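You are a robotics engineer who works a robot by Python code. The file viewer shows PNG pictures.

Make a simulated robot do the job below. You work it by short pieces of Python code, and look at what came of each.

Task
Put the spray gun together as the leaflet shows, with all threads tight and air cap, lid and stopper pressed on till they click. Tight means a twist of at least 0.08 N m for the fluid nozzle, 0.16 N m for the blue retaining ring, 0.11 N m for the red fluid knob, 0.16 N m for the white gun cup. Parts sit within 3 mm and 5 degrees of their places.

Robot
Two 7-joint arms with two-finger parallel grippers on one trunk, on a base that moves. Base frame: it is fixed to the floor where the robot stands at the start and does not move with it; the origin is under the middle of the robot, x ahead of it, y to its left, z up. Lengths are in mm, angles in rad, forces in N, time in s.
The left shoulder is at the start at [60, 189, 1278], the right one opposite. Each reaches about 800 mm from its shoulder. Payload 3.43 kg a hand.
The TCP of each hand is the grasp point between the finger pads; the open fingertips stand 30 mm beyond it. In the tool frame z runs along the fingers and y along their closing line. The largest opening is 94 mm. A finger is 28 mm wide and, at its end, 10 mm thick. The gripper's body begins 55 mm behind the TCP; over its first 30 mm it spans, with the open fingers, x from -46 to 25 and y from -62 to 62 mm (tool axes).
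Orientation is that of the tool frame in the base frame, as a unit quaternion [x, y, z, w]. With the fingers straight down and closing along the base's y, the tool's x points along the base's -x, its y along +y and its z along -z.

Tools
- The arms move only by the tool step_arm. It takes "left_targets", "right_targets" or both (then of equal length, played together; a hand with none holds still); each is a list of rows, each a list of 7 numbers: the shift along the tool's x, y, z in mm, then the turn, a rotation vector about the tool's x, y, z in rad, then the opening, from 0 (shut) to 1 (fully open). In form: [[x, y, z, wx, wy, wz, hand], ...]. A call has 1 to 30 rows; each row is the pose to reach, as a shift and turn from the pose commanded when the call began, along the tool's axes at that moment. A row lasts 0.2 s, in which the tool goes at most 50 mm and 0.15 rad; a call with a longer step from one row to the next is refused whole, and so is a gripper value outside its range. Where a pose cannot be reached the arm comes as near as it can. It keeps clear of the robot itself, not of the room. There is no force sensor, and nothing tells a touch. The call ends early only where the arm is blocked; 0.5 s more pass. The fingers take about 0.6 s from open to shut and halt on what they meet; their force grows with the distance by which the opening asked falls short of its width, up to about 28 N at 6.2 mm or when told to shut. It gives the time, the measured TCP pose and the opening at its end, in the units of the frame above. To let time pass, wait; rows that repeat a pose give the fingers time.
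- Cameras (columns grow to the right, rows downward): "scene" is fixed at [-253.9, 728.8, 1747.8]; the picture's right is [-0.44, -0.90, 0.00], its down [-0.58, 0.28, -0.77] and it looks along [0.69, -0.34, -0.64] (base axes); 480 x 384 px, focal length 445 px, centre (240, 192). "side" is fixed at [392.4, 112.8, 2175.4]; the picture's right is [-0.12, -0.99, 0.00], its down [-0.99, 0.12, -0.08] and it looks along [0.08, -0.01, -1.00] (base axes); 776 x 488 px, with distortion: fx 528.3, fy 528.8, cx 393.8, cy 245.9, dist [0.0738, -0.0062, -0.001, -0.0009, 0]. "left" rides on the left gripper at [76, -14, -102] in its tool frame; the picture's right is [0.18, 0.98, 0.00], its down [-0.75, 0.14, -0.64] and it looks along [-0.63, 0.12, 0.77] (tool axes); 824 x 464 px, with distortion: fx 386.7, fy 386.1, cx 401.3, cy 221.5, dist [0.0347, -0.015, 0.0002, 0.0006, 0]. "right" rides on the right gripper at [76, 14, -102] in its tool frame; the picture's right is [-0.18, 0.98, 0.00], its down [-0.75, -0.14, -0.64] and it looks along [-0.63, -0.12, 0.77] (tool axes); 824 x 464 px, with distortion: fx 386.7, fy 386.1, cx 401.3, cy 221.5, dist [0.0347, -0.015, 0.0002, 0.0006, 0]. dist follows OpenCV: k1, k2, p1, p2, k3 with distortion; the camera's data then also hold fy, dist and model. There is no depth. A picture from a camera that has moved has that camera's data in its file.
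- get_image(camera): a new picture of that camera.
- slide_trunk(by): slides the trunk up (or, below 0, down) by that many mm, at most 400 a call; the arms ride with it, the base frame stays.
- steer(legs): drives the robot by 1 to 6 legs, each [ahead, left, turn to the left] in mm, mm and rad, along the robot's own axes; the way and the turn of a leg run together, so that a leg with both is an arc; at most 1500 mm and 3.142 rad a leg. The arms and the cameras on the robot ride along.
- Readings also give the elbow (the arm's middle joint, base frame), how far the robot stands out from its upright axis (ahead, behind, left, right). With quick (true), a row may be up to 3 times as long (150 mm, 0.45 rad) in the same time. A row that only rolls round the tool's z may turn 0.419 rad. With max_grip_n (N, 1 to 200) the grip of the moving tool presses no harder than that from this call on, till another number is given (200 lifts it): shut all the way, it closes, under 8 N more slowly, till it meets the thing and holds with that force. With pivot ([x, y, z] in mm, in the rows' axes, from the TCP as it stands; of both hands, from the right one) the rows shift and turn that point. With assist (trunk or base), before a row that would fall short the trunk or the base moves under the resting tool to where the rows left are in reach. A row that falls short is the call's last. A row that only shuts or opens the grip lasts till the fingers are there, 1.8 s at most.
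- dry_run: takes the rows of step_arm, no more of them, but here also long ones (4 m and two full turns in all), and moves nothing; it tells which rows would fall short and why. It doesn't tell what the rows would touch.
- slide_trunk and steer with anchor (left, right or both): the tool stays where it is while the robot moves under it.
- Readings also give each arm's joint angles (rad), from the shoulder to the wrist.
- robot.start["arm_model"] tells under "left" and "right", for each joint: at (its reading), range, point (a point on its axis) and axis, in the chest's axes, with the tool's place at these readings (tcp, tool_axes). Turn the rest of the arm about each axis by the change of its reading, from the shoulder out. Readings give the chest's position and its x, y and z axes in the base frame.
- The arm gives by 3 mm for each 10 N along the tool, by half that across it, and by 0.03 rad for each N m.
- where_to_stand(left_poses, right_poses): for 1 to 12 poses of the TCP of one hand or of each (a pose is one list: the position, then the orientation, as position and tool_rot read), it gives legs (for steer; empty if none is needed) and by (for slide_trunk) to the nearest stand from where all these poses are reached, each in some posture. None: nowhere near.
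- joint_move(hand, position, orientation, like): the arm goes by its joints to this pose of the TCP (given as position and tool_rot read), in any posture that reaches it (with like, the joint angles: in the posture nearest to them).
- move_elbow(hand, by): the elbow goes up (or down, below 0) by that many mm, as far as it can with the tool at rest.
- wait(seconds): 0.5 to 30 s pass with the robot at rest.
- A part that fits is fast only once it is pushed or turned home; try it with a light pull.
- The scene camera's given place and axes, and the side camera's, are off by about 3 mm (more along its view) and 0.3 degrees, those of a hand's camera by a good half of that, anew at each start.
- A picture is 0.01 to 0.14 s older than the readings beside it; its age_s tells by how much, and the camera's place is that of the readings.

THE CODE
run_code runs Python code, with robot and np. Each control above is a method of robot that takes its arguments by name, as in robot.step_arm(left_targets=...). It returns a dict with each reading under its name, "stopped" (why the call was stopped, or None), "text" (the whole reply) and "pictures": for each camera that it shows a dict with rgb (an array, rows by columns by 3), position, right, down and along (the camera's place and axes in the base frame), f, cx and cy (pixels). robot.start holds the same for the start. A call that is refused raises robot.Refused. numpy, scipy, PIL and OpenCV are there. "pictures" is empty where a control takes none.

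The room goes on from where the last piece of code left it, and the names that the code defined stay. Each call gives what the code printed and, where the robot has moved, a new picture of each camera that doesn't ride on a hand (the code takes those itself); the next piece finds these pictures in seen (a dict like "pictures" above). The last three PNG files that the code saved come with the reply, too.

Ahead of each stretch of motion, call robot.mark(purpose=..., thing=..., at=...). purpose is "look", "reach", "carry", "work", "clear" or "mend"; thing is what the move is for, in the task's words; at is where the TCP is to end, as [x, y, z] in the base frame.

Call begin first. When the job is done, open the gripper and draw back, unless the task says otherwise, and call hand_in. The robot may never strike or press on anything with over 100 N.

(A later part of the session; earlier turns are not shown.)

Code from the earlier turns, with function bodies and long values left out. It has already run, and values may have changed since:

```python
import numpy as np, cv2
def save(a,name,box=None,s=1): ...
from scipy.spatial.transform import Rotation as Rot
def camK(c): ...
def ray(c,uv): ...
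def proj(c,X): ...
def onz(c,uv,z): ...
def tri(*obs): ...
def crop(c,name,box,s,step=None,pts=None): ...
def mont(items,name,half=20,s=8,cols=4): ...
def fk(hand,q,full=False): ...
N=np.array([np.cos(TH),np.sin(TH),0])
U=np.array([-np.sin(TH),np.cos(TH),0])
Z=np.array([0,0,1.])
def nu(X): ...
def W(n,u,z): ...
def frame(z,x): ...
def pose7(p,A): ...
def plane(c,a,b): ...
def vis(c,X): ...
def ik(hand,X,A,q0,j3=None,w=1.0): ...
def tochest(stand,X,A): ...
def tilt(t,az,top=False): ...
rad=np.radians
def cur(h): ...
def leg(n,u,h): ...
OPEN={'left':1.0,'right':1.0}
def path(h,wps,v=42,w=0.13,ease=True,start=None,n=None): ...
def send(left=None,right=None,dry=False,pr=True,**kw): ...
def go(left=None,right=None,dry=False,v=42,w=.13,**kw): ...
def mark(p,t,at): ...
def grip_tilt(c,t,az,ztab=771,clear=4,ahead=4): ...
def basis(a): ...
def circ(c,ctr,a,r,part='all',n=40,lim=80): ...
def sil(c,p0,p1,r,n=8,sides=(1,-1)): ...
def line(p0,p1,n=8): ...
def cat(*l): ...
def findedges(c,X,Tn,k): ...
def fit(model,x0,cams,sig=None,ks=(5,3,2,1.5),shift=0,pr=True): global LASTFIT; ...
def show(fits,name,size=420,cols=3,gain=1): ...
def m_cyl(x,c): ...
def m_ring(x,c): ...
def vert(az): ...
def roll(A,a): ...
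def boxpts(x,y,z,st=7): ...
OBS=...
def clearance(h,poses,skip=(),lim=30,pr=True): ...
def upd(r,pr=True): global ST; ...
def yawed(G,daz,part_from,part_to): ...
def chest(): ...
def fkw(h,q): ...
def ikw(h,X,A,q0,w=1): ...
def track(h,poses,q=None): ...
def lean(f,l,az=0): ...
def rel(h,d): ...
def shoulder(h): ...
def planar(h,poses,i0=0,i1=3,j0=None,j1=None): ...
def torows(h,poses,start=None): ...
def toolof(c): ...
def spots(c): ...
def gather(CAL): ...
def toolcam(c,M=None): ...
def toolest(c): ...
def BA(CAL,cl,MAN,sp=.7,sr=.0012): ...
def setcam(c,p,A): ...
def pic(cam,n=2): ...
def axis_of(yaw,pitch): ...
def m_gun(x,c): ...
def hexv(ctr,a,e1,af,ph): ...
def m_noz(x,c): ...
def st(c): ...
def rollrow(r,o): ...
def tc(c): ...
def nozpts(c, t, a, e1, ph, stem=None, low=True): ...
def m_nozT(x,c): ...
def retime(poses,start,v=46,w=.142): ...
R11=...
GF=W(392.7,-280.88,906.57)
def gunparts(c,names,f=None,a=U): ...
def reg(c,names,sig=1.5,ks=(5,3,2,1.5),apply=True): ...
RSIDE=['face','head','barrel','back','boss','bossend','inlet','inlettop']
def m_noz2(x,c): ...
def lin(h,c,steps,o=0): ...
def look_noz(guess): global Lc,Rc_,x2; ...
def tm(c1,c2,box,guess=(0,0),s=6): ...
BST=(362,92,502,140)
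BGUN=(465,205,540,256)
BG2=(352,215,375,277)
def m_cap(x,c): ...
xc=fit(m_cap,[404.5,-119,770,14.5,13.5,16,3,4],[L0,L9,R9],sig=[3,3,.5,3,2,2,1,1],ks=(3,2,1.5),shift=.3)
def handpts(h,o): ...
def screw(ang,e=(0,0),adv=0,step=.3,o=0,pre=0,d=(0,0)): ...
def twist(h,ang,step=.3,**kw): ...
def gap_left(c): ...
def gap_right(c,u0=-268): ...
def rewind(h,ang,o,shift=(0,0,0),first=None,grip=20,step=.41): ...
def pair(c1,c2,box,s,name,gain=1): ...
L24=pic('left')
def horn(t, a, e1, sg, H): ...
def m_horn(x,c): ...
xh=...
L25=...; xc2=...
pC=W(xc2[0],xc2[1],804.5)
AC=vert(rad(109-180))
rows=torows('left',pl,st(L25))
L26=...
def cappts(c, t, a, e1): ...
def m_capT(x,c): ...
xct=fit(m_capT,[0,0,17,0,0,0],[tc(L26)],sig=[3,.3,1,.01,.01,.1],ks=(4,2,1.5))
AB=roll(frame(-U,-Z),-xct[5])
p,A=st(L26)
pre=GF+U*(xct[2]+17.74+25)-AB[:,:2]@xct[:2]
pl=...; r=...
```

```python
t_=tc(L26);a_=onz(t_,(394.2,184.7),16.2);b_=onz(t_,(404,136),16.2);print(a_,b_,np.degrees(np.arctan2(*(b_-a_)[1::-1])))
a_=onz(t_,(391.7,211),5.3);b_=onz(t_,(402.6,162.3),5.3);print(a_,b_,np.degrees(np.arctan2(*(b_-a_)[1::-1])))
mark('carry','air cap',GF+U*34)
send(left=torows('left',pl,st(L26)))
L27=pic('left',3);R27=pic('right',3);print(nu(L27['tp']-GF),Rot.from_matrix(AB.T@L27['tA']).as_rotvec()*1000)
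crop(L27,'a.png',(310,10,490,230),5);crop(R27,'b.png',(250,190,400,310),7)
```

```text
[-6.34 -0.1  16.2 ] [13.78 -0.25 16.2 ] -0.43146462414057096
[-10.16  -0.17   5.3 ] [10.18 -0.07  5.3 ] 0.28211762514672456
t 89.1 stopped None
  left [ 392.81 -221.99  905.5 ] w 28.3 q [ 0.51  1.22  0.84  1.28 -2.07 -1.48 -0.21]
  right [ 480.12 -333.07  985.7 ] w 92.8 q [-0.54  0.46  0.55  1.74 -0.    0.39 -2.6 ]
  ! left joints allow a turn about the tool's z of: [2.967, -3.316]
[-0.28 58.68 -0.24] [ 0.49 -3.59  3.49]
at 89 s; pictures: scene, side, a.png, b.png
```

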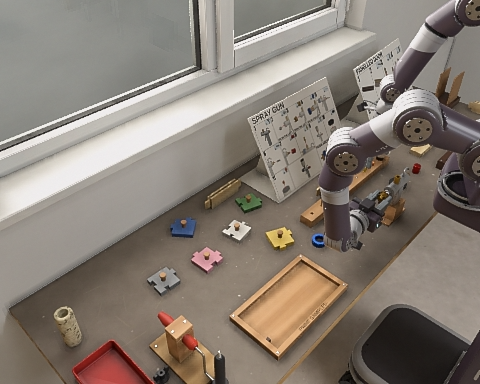

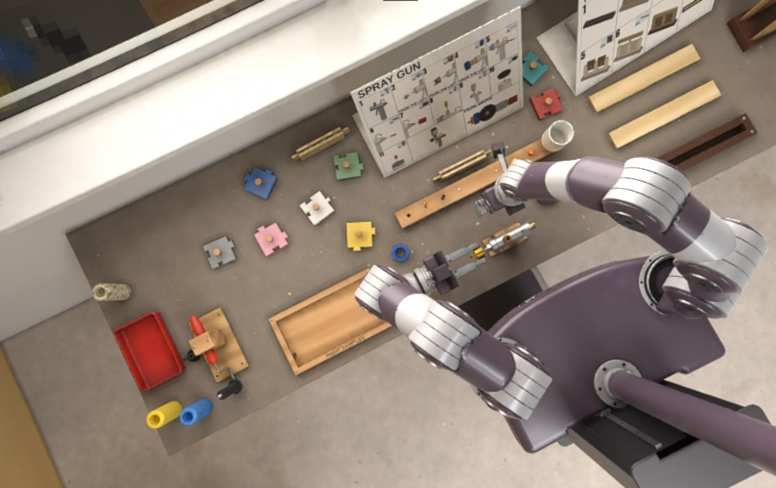

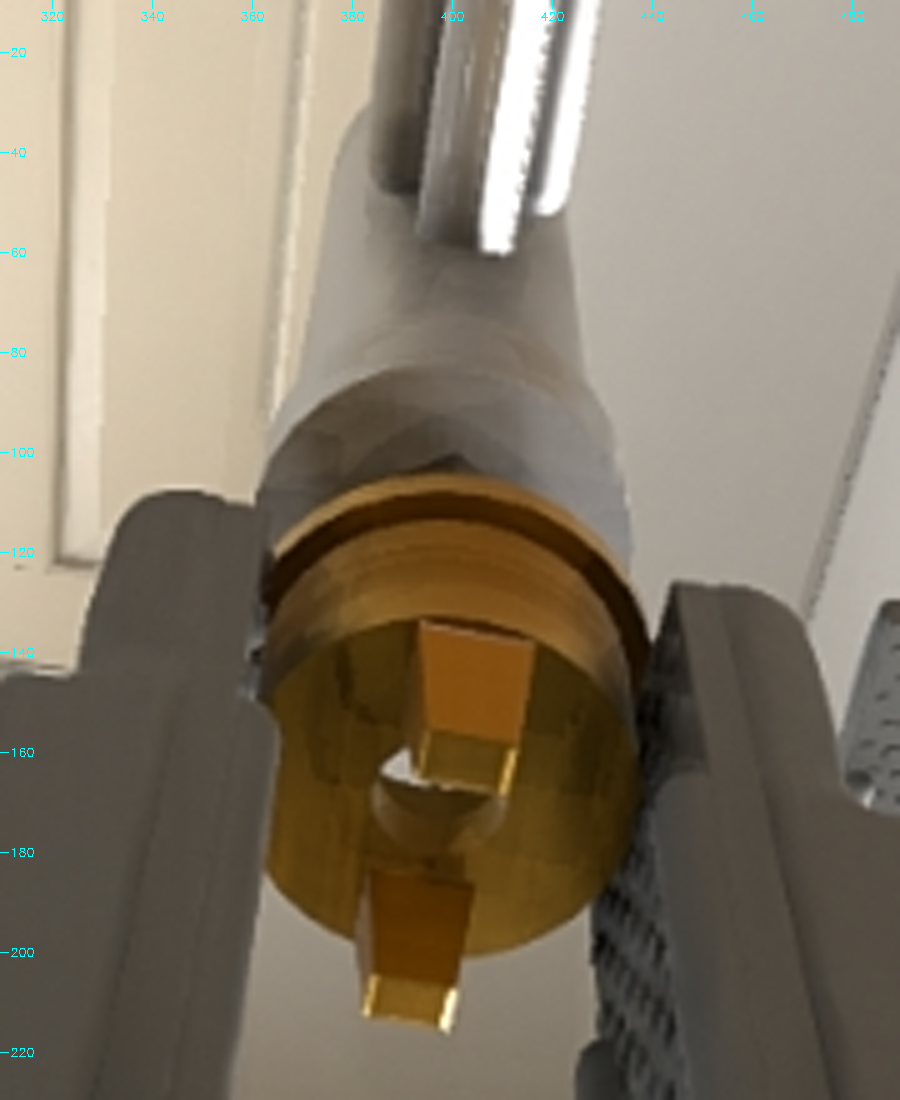

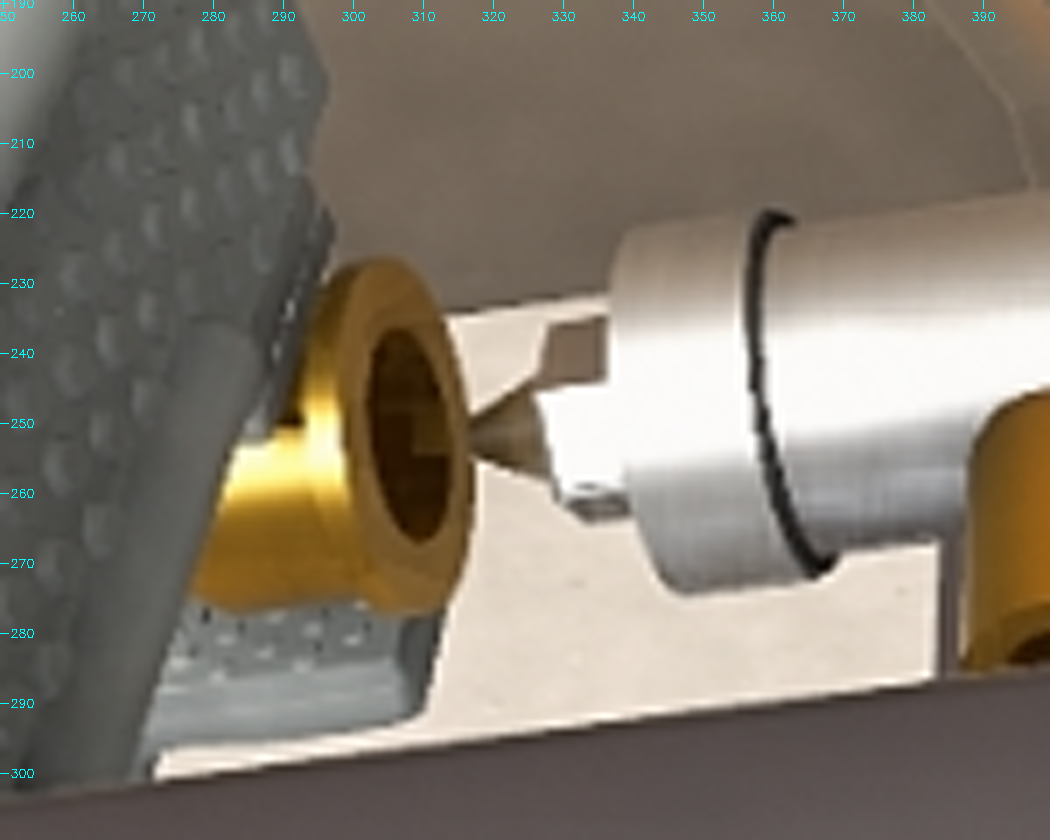

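```python
setcam(R27,R11['tp'],R11['tA']);f1=reg(R27,RSIDE)
f2=reg(L27,[('face',(-70,70)),'head',('barrel',(20,90))],sig=1.5)
def m_cap2(x,c):
    t=W(*x[:3]);a=-axis_of(x[3],x[4]);e1=L27['tA'][:,0];e1=e1-a*(a@e1);e1/=np.linalg.norm(e1)
    if c['cam']=='left': return cat(*cappts(c,t,a,e1))
    b=t+a*17.74
    return cat(circ(c,b,a,x[5],n=30),circ(c,b,a,16.64,(70,290),n=50),sil(c,t+a*5,t+a*14,14.38,5,(1,)) if 0 else circ(c,b,a,16.64,(-60,60),n=16))
t0=nu(L27['tp']+L27['tA']@xct[:3])
x3=fit(m_cap2,[*t0,0,0,9.9],[L27,R27],sig=[2,2,2,.01,.01,1],ks=(4,3,2,1.5))
show(f1+f2+LASTFIT,'a.png',560,2)
print('cap in tool',L27['tA'].T@(W(*x3[:3])-L27['tp']),'tilt',x3[3:5]*1000)
print('flange rel face',nu(W(*x3[:3])-axis_of(x3[3],x3[4])*17.74-GF))
```

```text
fit [ 0.31  0.04 -0.2 ] rms 0.34 n ['139/146'] 
fit [-0.49 -0.11  1.16] rms 0.58 n ['53/58'] 
fit [ 392.9  -238.59  905.03   -0.      0.     10.  ] rms 0.44 n ['58/63', '61/63'] 
cap in tool [ 0.19 -0.02 16.49] tilt [-1.64  1.37]
flange rel face [ 0.22 24.55 -1.56]
at 89 s; pictures: a.png
```

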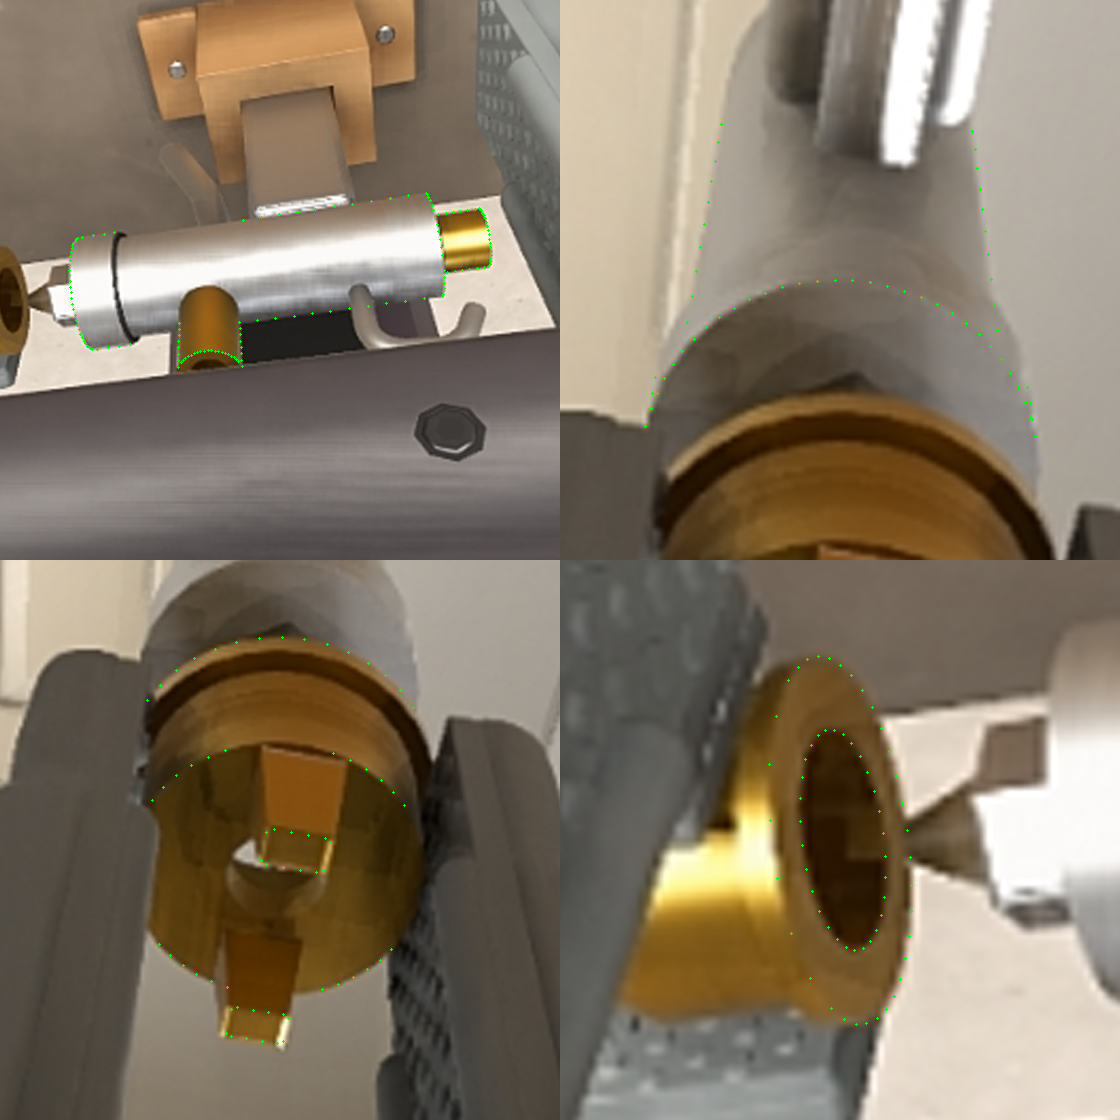

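```python
Ag=frame(-U,-Z);rv=Rot.from_matrix(L27['tA'].T@Ag).as_rotvec();print(rv)
tipoff=L27['tA']@np.cross(rv,[0,0,34.2])
cor=W(-.22,0,1.56)-tipoff
rows=[[float(v) for v in np.r_[L27['tA'].T@(cor*f-U*s),rv*f,0]] for s,f in((4,.8),(9,1),(14,1),(18,1),(22,1),(25.5,1))]
send(left=rows)
L28=pic('left');R28=pic('right')
print('stand',tm(R27,R28,BST),'gun rear',tm(R27,R28,BGUN),'groove',tm(R27,R28,BG2),'cap in hand',tm(L27,L28,(378,128,420,218)))
crop(L28,'a.png',(310,50,490,230),5);crop(R28,'b.png',(270,200,390,305),8)
```

```text
[-0.    0.   -0.03]
t 90.8 stopped None
  left [ 393.81 -245.91  908.8 ] w 28.3 q [ 0.41  1.2   0.86  1.32 -1.98 -1.47 -0.22]
  right [ 480.04 -332.72  985.7 ] w 92.8 q [-0.54  0.46  0.55  1.74 -0.    0.39 -2.6 ]
  ! left joints allow a turn about the tool's z of: [2.967, -3.316]
stand [ 0.43 -0.17  0.98] gun rear [ 4.04 -1.14  0.94] groove [4.08 0.57 0.98] cap in hand [0.02 0.02 0.87]
at 91 s; pictures: scene, side, a.png, b.png
```

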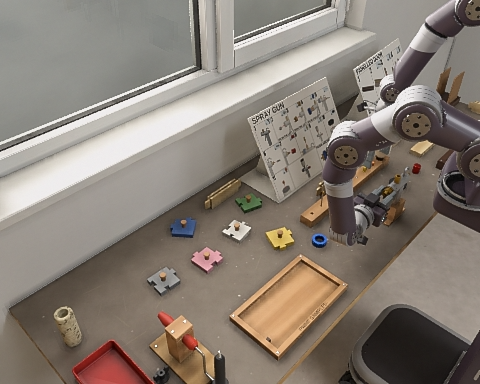

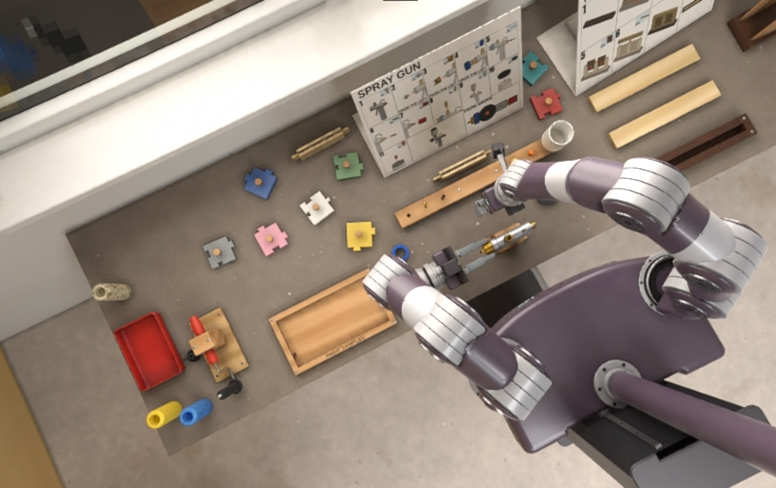

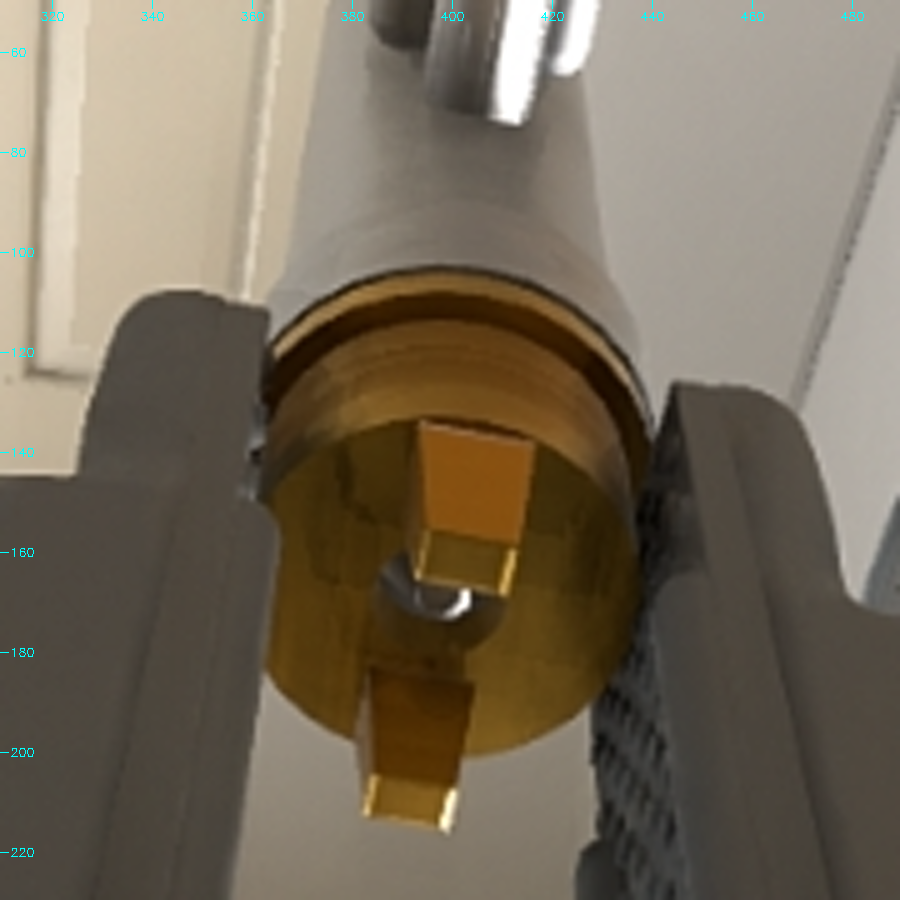

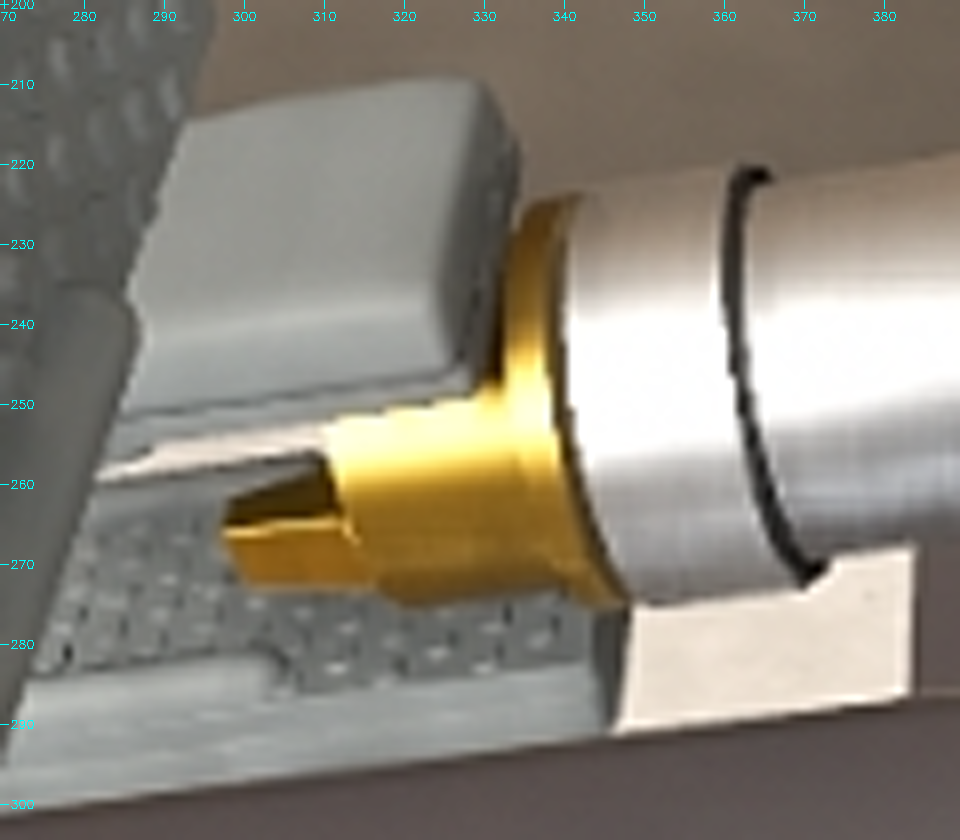

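```python
mark('work','air cap',GF+U*31)
send(left=[[0,0,s,0,0,0,0] for s in(2,4,6)])
L29=pic('left');R29=pic('right')
print('stand',tm(R27,R29,BST),'gun rear',tm(R27,R29,BGUN,(4,0)),'groove',tm(R27,R29,BG2,(4,0)),'cap in hand',tm(L27,L29,(378,128,420,218)),'horn',tm(R28,R29,(296,256,318,275)))
pair(L28,L29,(355,85,445,150),7,'a.png',1.3);pair(R28,R29,(295,210,380,290),7.5,'b.png')
```

```text
t 91.7 stopped None
  left [ 392.99 -246.99  908.6 ] w 28.3 q [ 0.41  1.19  0.87  1.32 -1.96 -1.47 -0.23]
  right [ 480.47 -330.96  984.8 ] w 92.8 q [-0.54  0.46  0.55  1.74 -0.    0.39 -2.6 ]
  ! left joints allow a turn about the tool's z of: [2.967, -3.316]
stand [ 1.26 -0.6   0.97] gun rear [ 5.97 -1.83  0.92] groove [5.72 0.32 0.97] cap in hand [0.17 0.22 0.84] horn [ 3.13 -0.31  0.94]
at 92 s; pictures: scene, side, a.png, b.png
```

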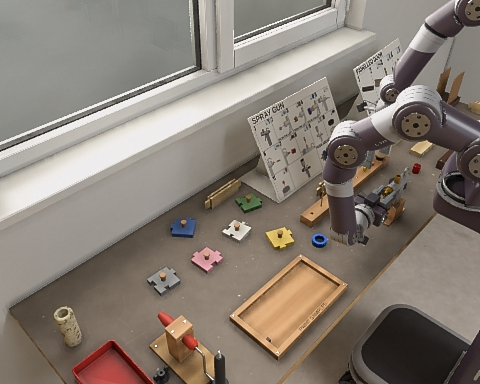

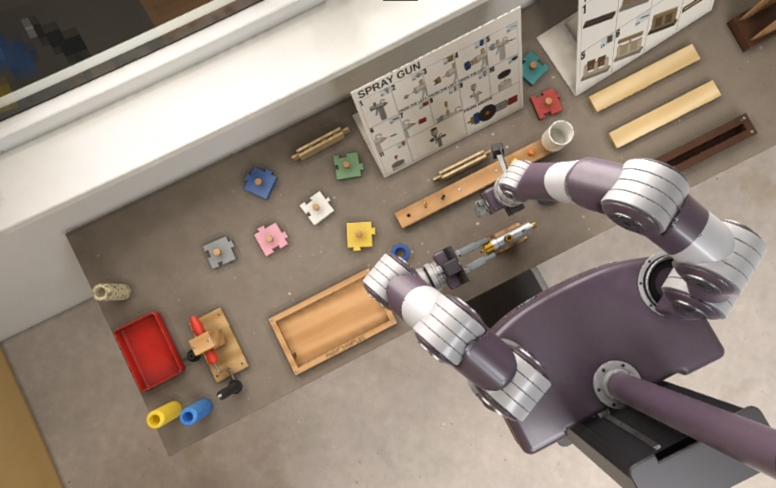

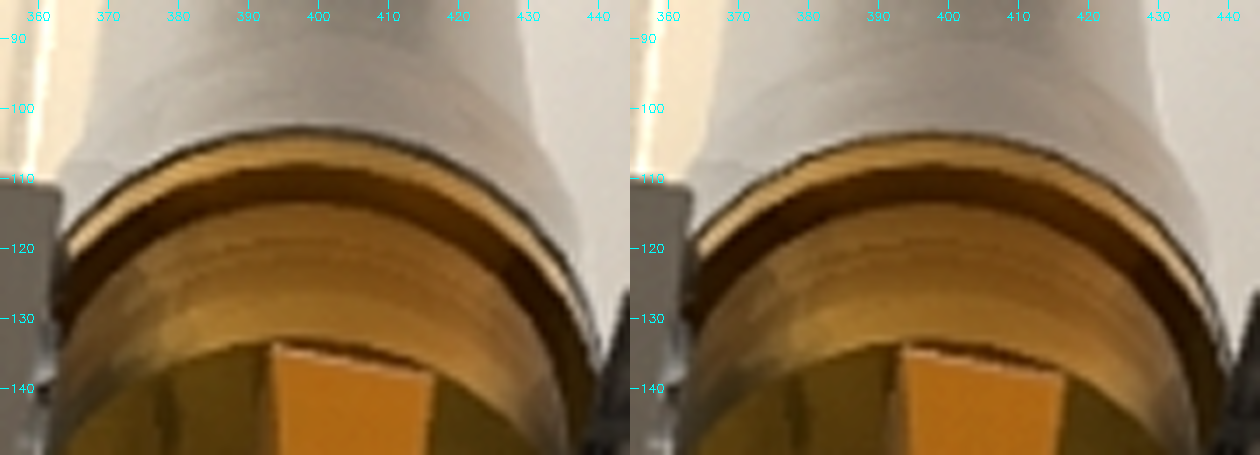

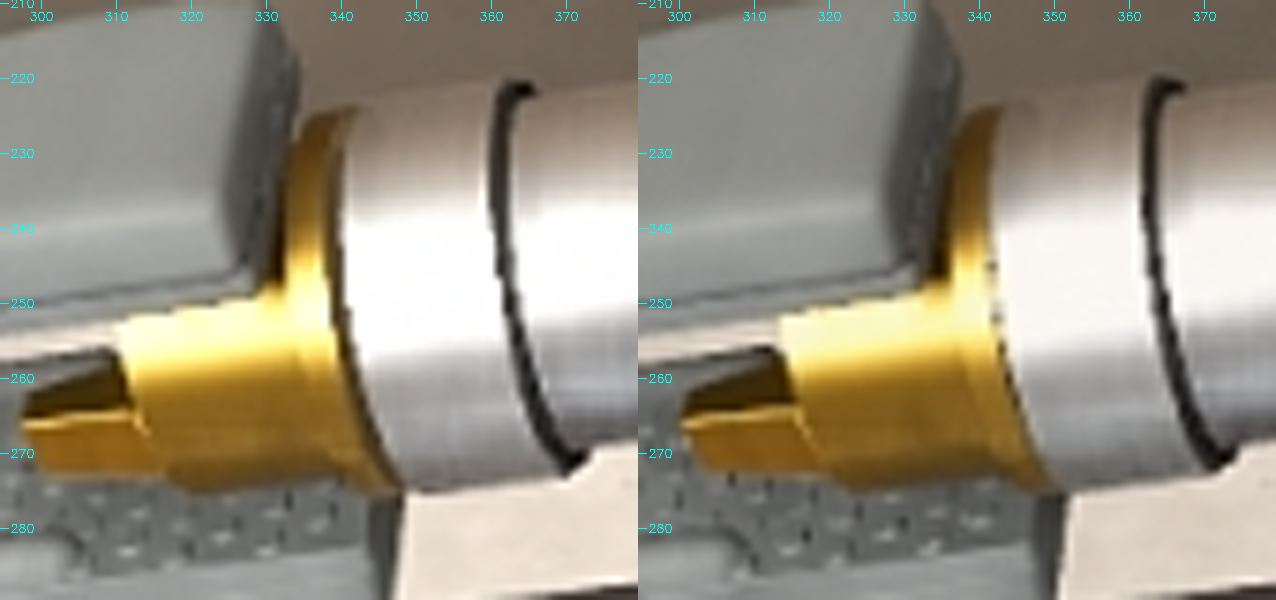

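```python
send(left=[[0,0,s,0,0,0,0] for s in(1.5,3.5)])
L30=pic('left');R30=pic('right')
print('stand',tm(R29,R30,BST),'groove',tm(R29,R30,(357,215,380,277)),'cap in hand',tm(L27,L30,(378,128,420,218)),'horn',tm(R29,R30,(299,256,321,275)))
pair(L29,L30,(355,85,445,150),7,'a.png',1.3);pair(R29,R30,(295,210,380,290),7.5,'b.png')
```

```text
t 92.4 stopped None
  left [ 392.28 -248.33  908.3 ] w 28.2 q [ 0.4   1.2   0.87  1.32 -1.95 -1.48 -0.23]
  right [ 480.58 -330.68  984.8 ] w 92.8 q [-0.53  0.46  0.55  1.75  0.    0.39 -2.61]
  ! left joints allow a turn about the tool's z of: [2.967, -3.316]
stand [0.37 0.11 0.98] groove [0.81 0.23 0.99] cap in hand [0.24 2.42 0.83] horn [1.15 0.07 0.96]
at 92 s; pictures: scene, side, a.png, b.png
```

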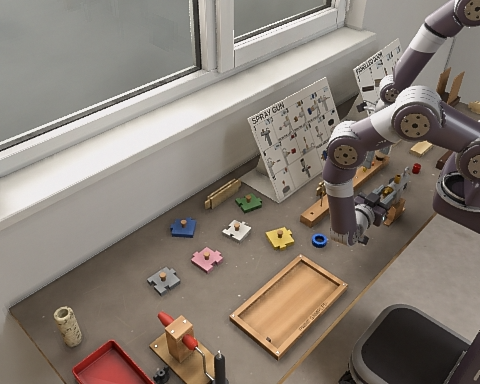

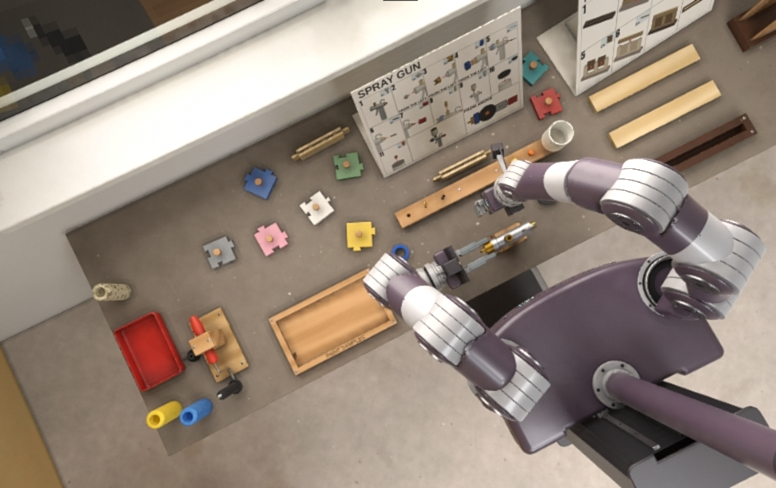

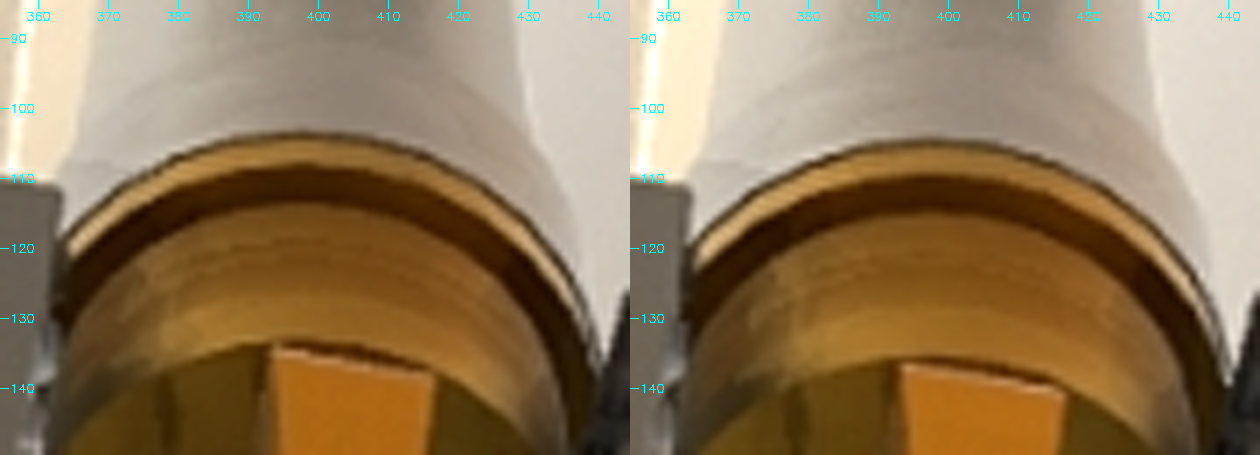

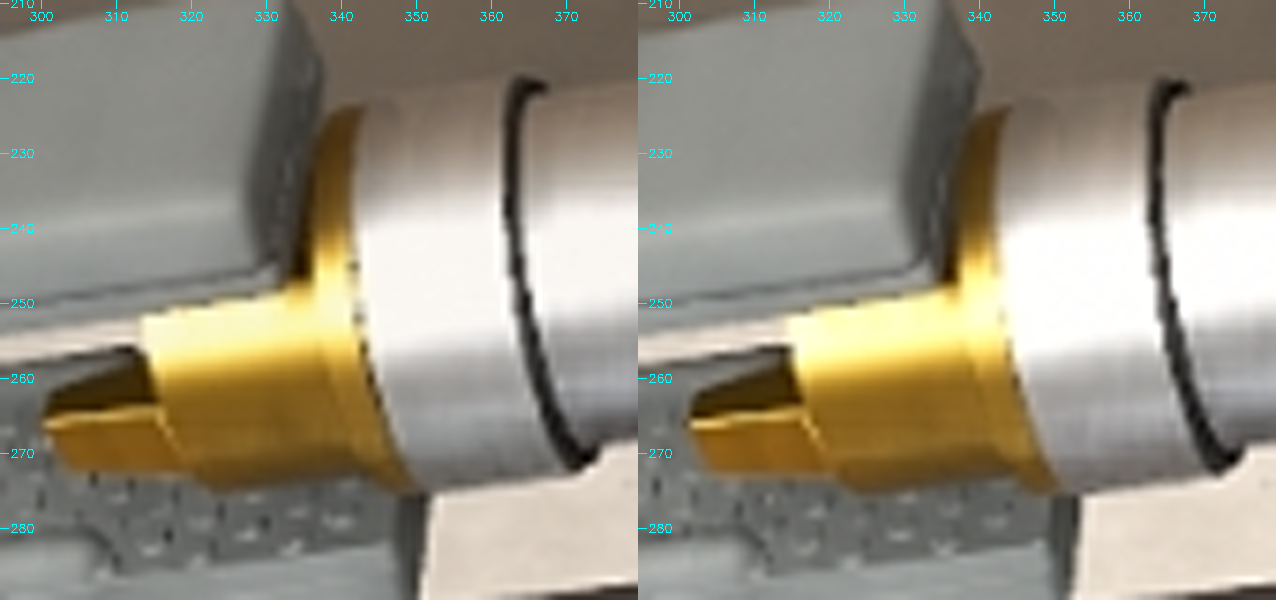

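```python
send(left=[[0,0,s,0,0,0,0] for s in(-5,-9.5,-12.8)])
L31=pic('left');R31=pic('right')
print('vs rest: stand',tm(R27,R31,BST),'groove',tm(R27,R31,BG2),'| vs pressed: groove',tm(R29,R31,(357,215,380,277),(-7,0)),'horn',tm(R29,R31,(299,256,321,275),(-7,0)),'cap in hand',tm(L30,L31,(378,128,420,218)))
pair(L30,L31,(355,85,445,150),7,'a.png',1.3);pair(R30,R31,(290,210,375,290),7.5,'b.png')
```

```text
t 93.4 stopped None
  left [ 392.81 -244.58  908.1 ] w 27.9 q [ 0.43  1.2   0.86  1.32 -1.98 -1.47 -0.22]
  right [ 480.86 -333.66  984.8 ] w 92.8 q [-0.54  0.46  0.55  1.74 -0.    0.39 -2.6 ]
  ! left joints allow a turn about the tool's z of: [2.967, -3.316]
vs rest: stand [ 0.17 -0.08  0.99] groove [1.97 0.7  0.98] | vs pressed: groove [-3.79  0.34  0.96] horn [-7.84  1.73  0.92] cap in hand [ 0.15 -0.52  0.92]
at 93 s; pictures: scene, side, a.png, b.png
```

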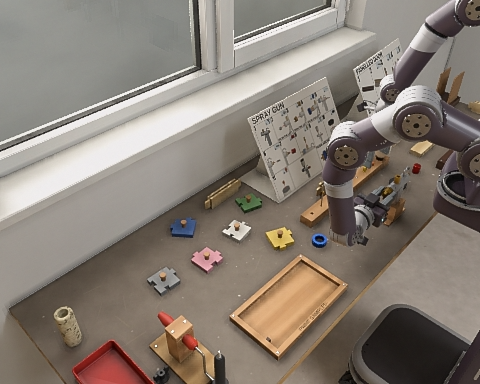

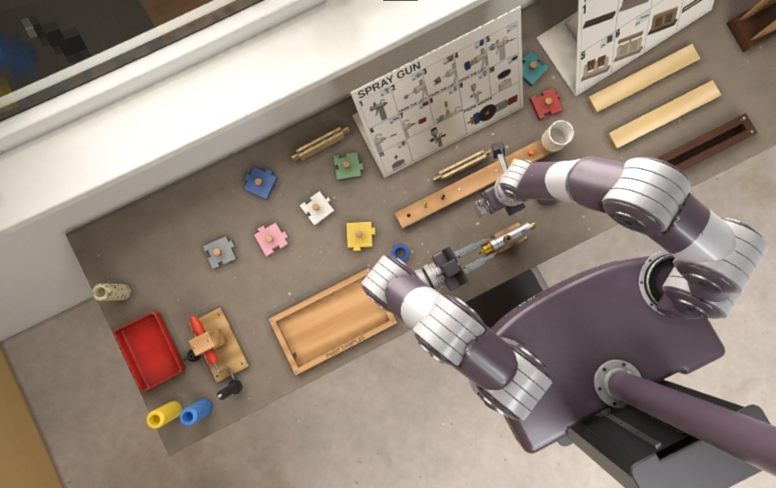

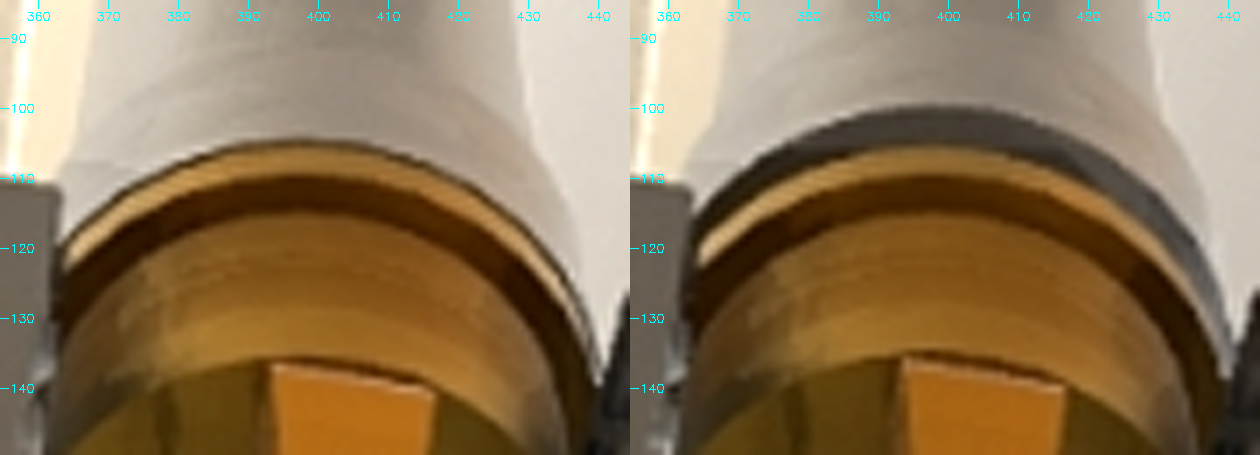

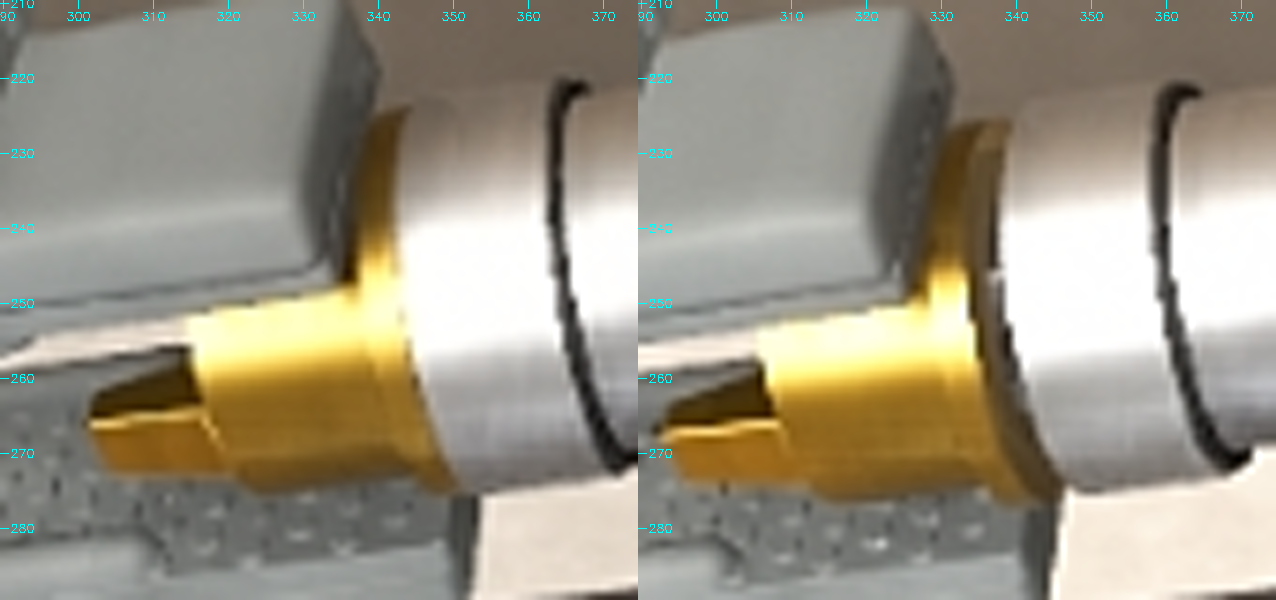

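```python
mark('mend','air cap',GF+U*52)
send(left=lin('left',L31,[U*8-Z*.5,U*17-Z*.8]))
L32=pic('left',3);R32=pic('right',3)
print('vs rest: stand',tm(R27,R32,BST),'groove',tm(R27,R32,BG2),'rear',tm(R27,R32,BGUN))
setcam(R32,R11['tp'],R11['tA']);f1=reg(R32,RSIDE)
f2=reg(L32,[('face',(-70,70)),'head',('barrel',(20,90))],sig=1.5)
t0=nu(L32['tp']+L32['tA']@np.array([.2,0,15.3]))
x3=fit(m_cap2,[*t0,0,0,10],[L32,R32],sig=[2,2,2,.02,.02,.3],ks=(4,3,2,1.5))
show(f1+f2+LASTFIT,'a.png',560,2)
print('cap in tool',L32['tA'].T@(W(*x3[:3])-L32['tp']),'tilt',x3[3:5]*1000)
print('flange rel face',nu(W(*x3[:3])-axis_of(x3[3],x3[4])*17.74-GF))
```

```text
t 94.2 stopped None
  left [ 393.24 -226.31  906.9 ] w 27.9 q [ 0.49  1.21  0.85  1.3  -2.05 -1.47 -0.19]
  right [ 480.9  -333.57  984.6 ] w 92.8 q [-0.54  0.46  0.55  1.74 -0.    0.39 -2.6 ]
  ! left joints allow a turn about the tool's z of: [2.967, -3.316]
vs rest: stand [ 0.37 -0.1   0.99] groove [0.68 0.28 0.98] rear [0.52 0.02 0.99]
fit [ 0.25 -0.29 -0.12] rms 0.36 n ['140/146'] 
fit [-0.47 -0.35  0.2 ] rms 0.41 n ['50/58'] 
fit [ 392.97 -243.08  907.21   -0.      0.01    9.96] rms 0.47 n ['56/63', '57/63'] 
cap in tool [-0.4   0.12 16.32] tilt [-0.48 10.32]
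flange rel face [ 0.28 20.07  0.46]
at 94 s; pictures: scene, side, a.png
```

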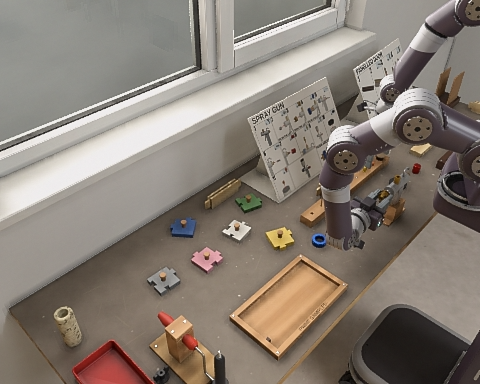

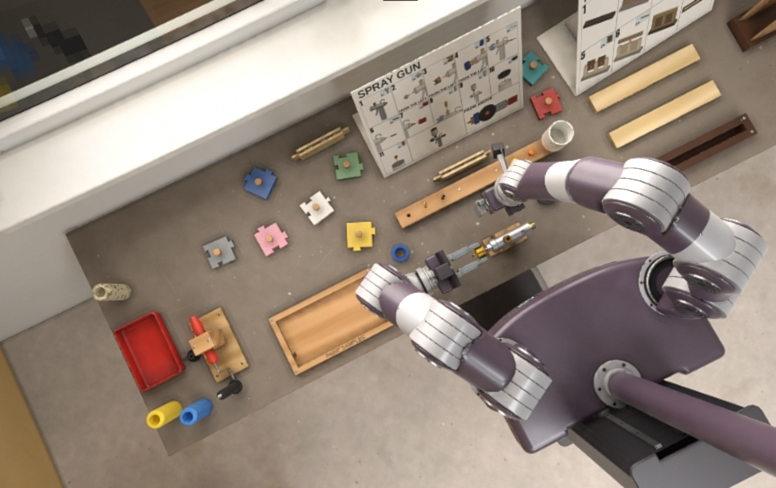

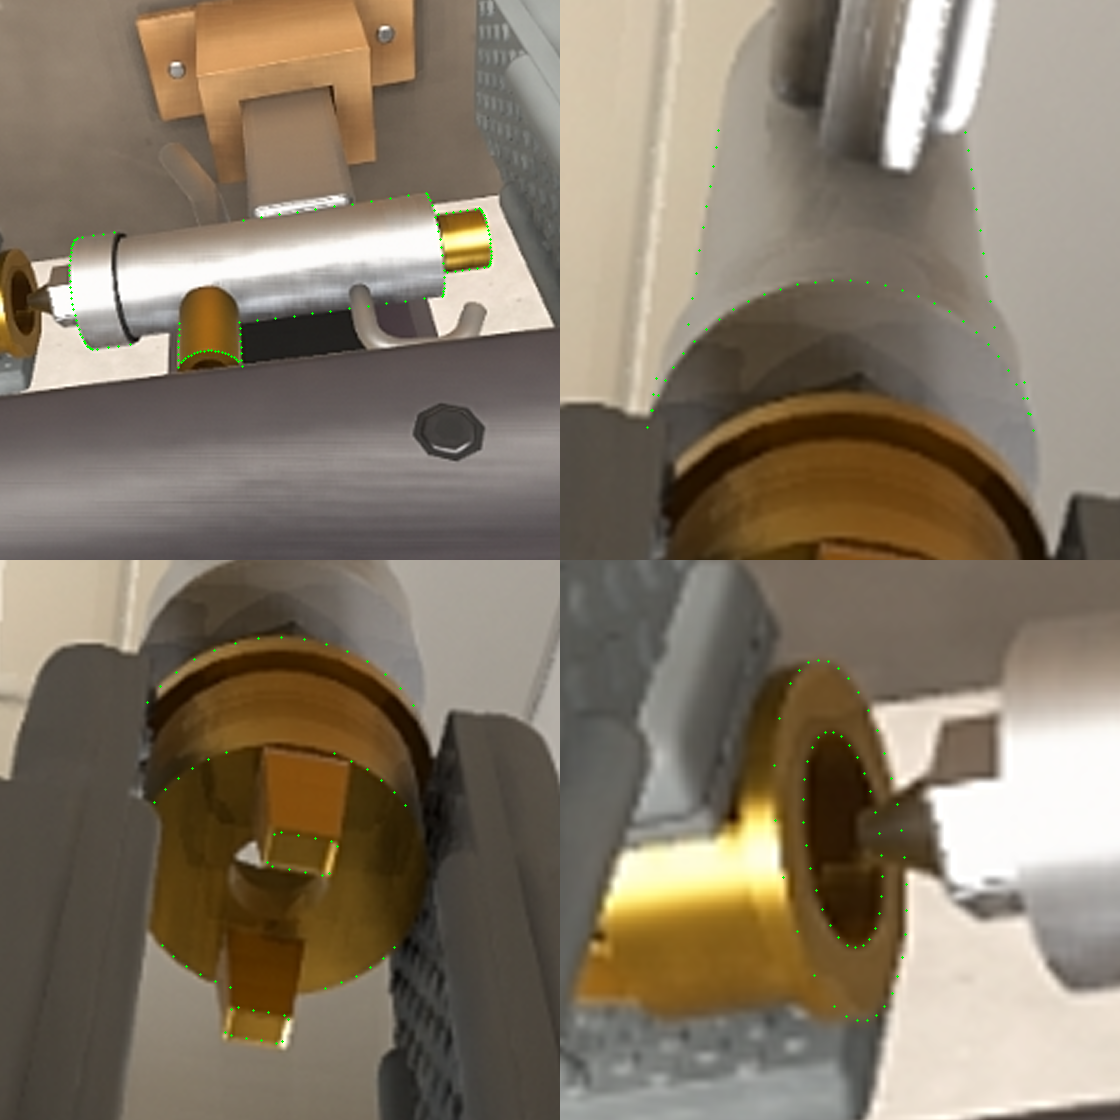

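```python
mark('work','air cap',GF+U*30)
c0=W(-.28,0,-.2)
send(left=lin('left',L32,[c0-U*6,c0-U*13,c0-U*19,c0-U*23+Z*.6,c0-U*27+Z*.8,c0-U*31.5+Z*.8]))
L33=pic('left');R33=pic('right')
def capgap(c):
    g=tm(R29,c,(357,215,380,277),(-2,0),8);hh=tm(R29,c,(299,256,321,275),(-2,0),8);s=tm(R27,c,BST)
    print('stand',s[:2],'gun vs rest mm',((g[:2]+[5.72,.32]-s[:2]*1.3)*.62).round(2),'cap-gun vs first press mm',((hh[:2]-g[:2])*.6).round(2))
for c in(R28,R29,R30,R31,R33): capgap(c)
send(left=lin('left',L32,[U*5,U*10.3-Z*.3]))
L34=pic('left');R34=pic('right');capgap(R34)
pair(L33,L34,(355,85,445,150),7,'a.png',1.3);pair(R33,R34,(290,210,375,290),7.5,'b.png')
```

```text
t 95.6 stopped None
  left [ 392.81 -249.8   908.9 ] w 27.9 q [ 0.39  1.2   0.87  1.32 -1.95 -1.48 -0.23]
  right [ 478.93 -330.82  985.7 ] w 92.8 q [-0.53  0.46  0.55  1.75  0.    0.39 -2.6 ]
  ! left joints allow a turn about the tool's z of: [2.967, -3.316]
stand [ 0.43 -0.17] gun vs rest mm [2.17 0.44] cap-gun vs first press mm [-0.86  0.03]
stand [ 1.26 -0.6 ] gun vs rest mm [2.53 0.68] cap-gun vs first press mm [ 0.01 -0.02]
stand [ 1.64 -0.36] gun vs rest mm [2.72 0.63] cap-gun vs first press mm [ 0.21 -0.1 ]
stand [ 0.17 -0.08] gun vs rest mm [1.06 0.47] cap-gun vs first press mm [-2.43  0.84]
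stand [ 2.85 -0.93] gun vs rest mm [2.81 0.98] cap-gun vs first press mm [-0.05 -0.16]
t 96.3 stopped None
  left [ 391.31 -248.08  907.5 ] w 27.9 q [ 0.41  1.2   0.87  1.32 -1.97 -1.47 -0.23]
  right [ 480.78 -334.17  984.2 ] w 92.8 q [-0.54  0.46  0.55  1.75 -0.    0.39 -2.6 ]
  ! left joints allow a turn about the tool's z of: [2.967, -3.316]
stand [-0.95  0.08] gun vs rest mm [1.67 0.85] cap-gun vs first press mm [ 0.32 -0.14]
at 96 s; pictures: scene, side, a.png, b.png
```

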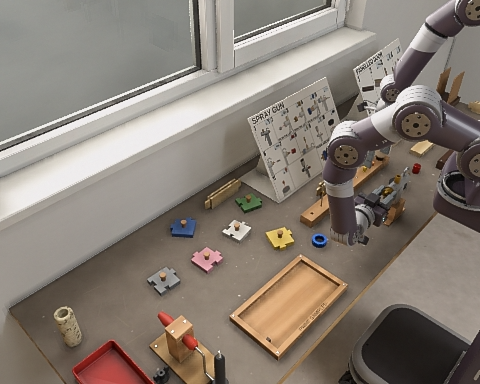

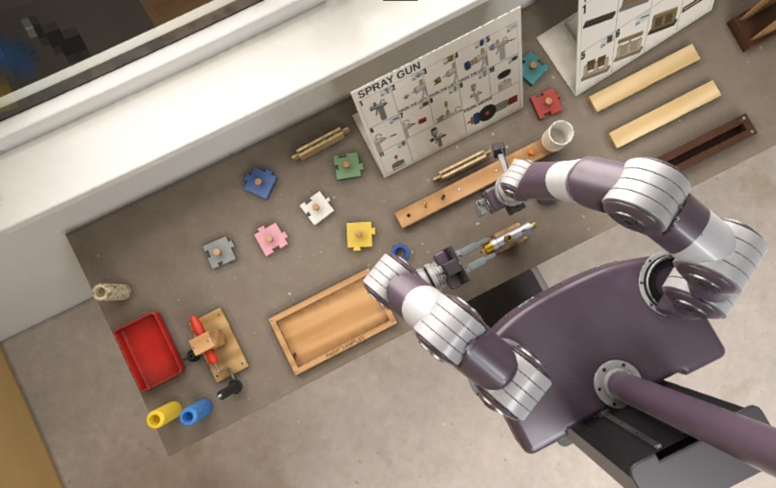

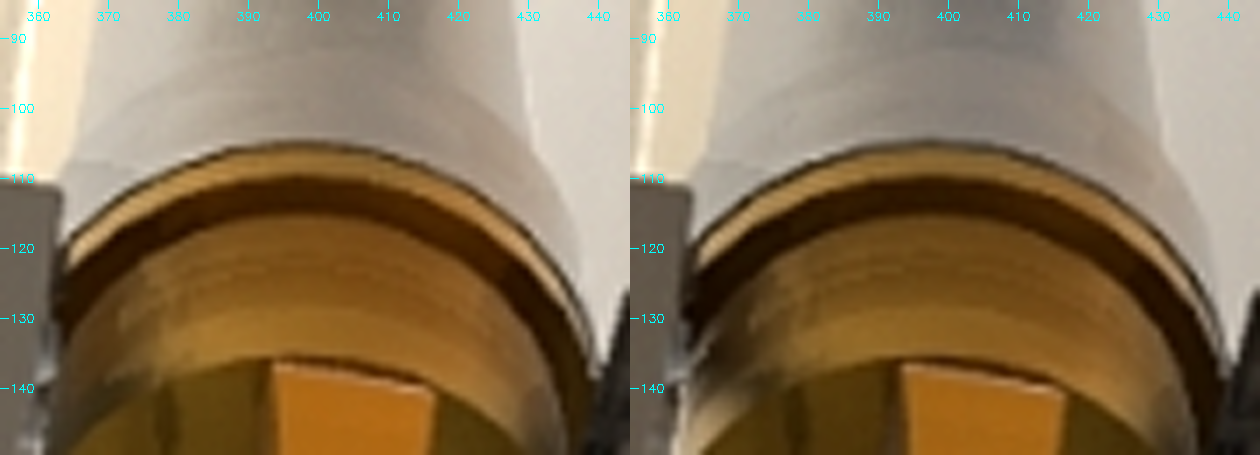

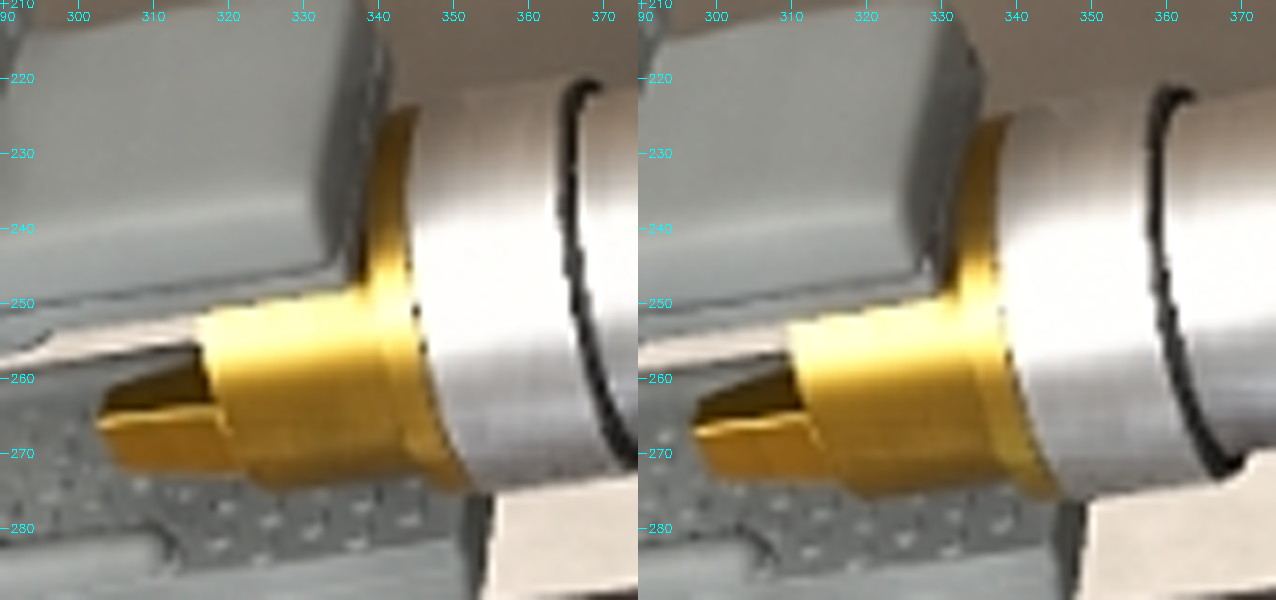

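```python
send(left=lin('left',L32,[U*1.5-Z*.8,U*3.2-Z*1.6]))
L35=pic('left');R35=pic('right');capgap(R35)
pair(L34,L35,(355,85,445,150),7,'a.png',1.3);pair(R34,R35,(290,210,375,290),7.5,'b.png')
```

```text
t 96.8 stopped None
  left [ 392.07 -246.87  906.2 ] w 27.9 q [ 0.42  1.21  0.86  1.31 -1.98 -1.48 -0.22]
  right [ 480.78 -333.31  985.1 ] w 92.8 q [-0.54  0.46  0.55  1.74 -0.    0.39 -2.6 ]
  ! left joints allow a turn about the tool's z of: [2.967, -3.316]
stand [-0.02 -0.04] gun vs rest mm [-0.35  0.3 ] cap-gun vs first press mm [ 0.71 -0.53]
at 97 s; pictures: scene, side, a.png, b.png
```

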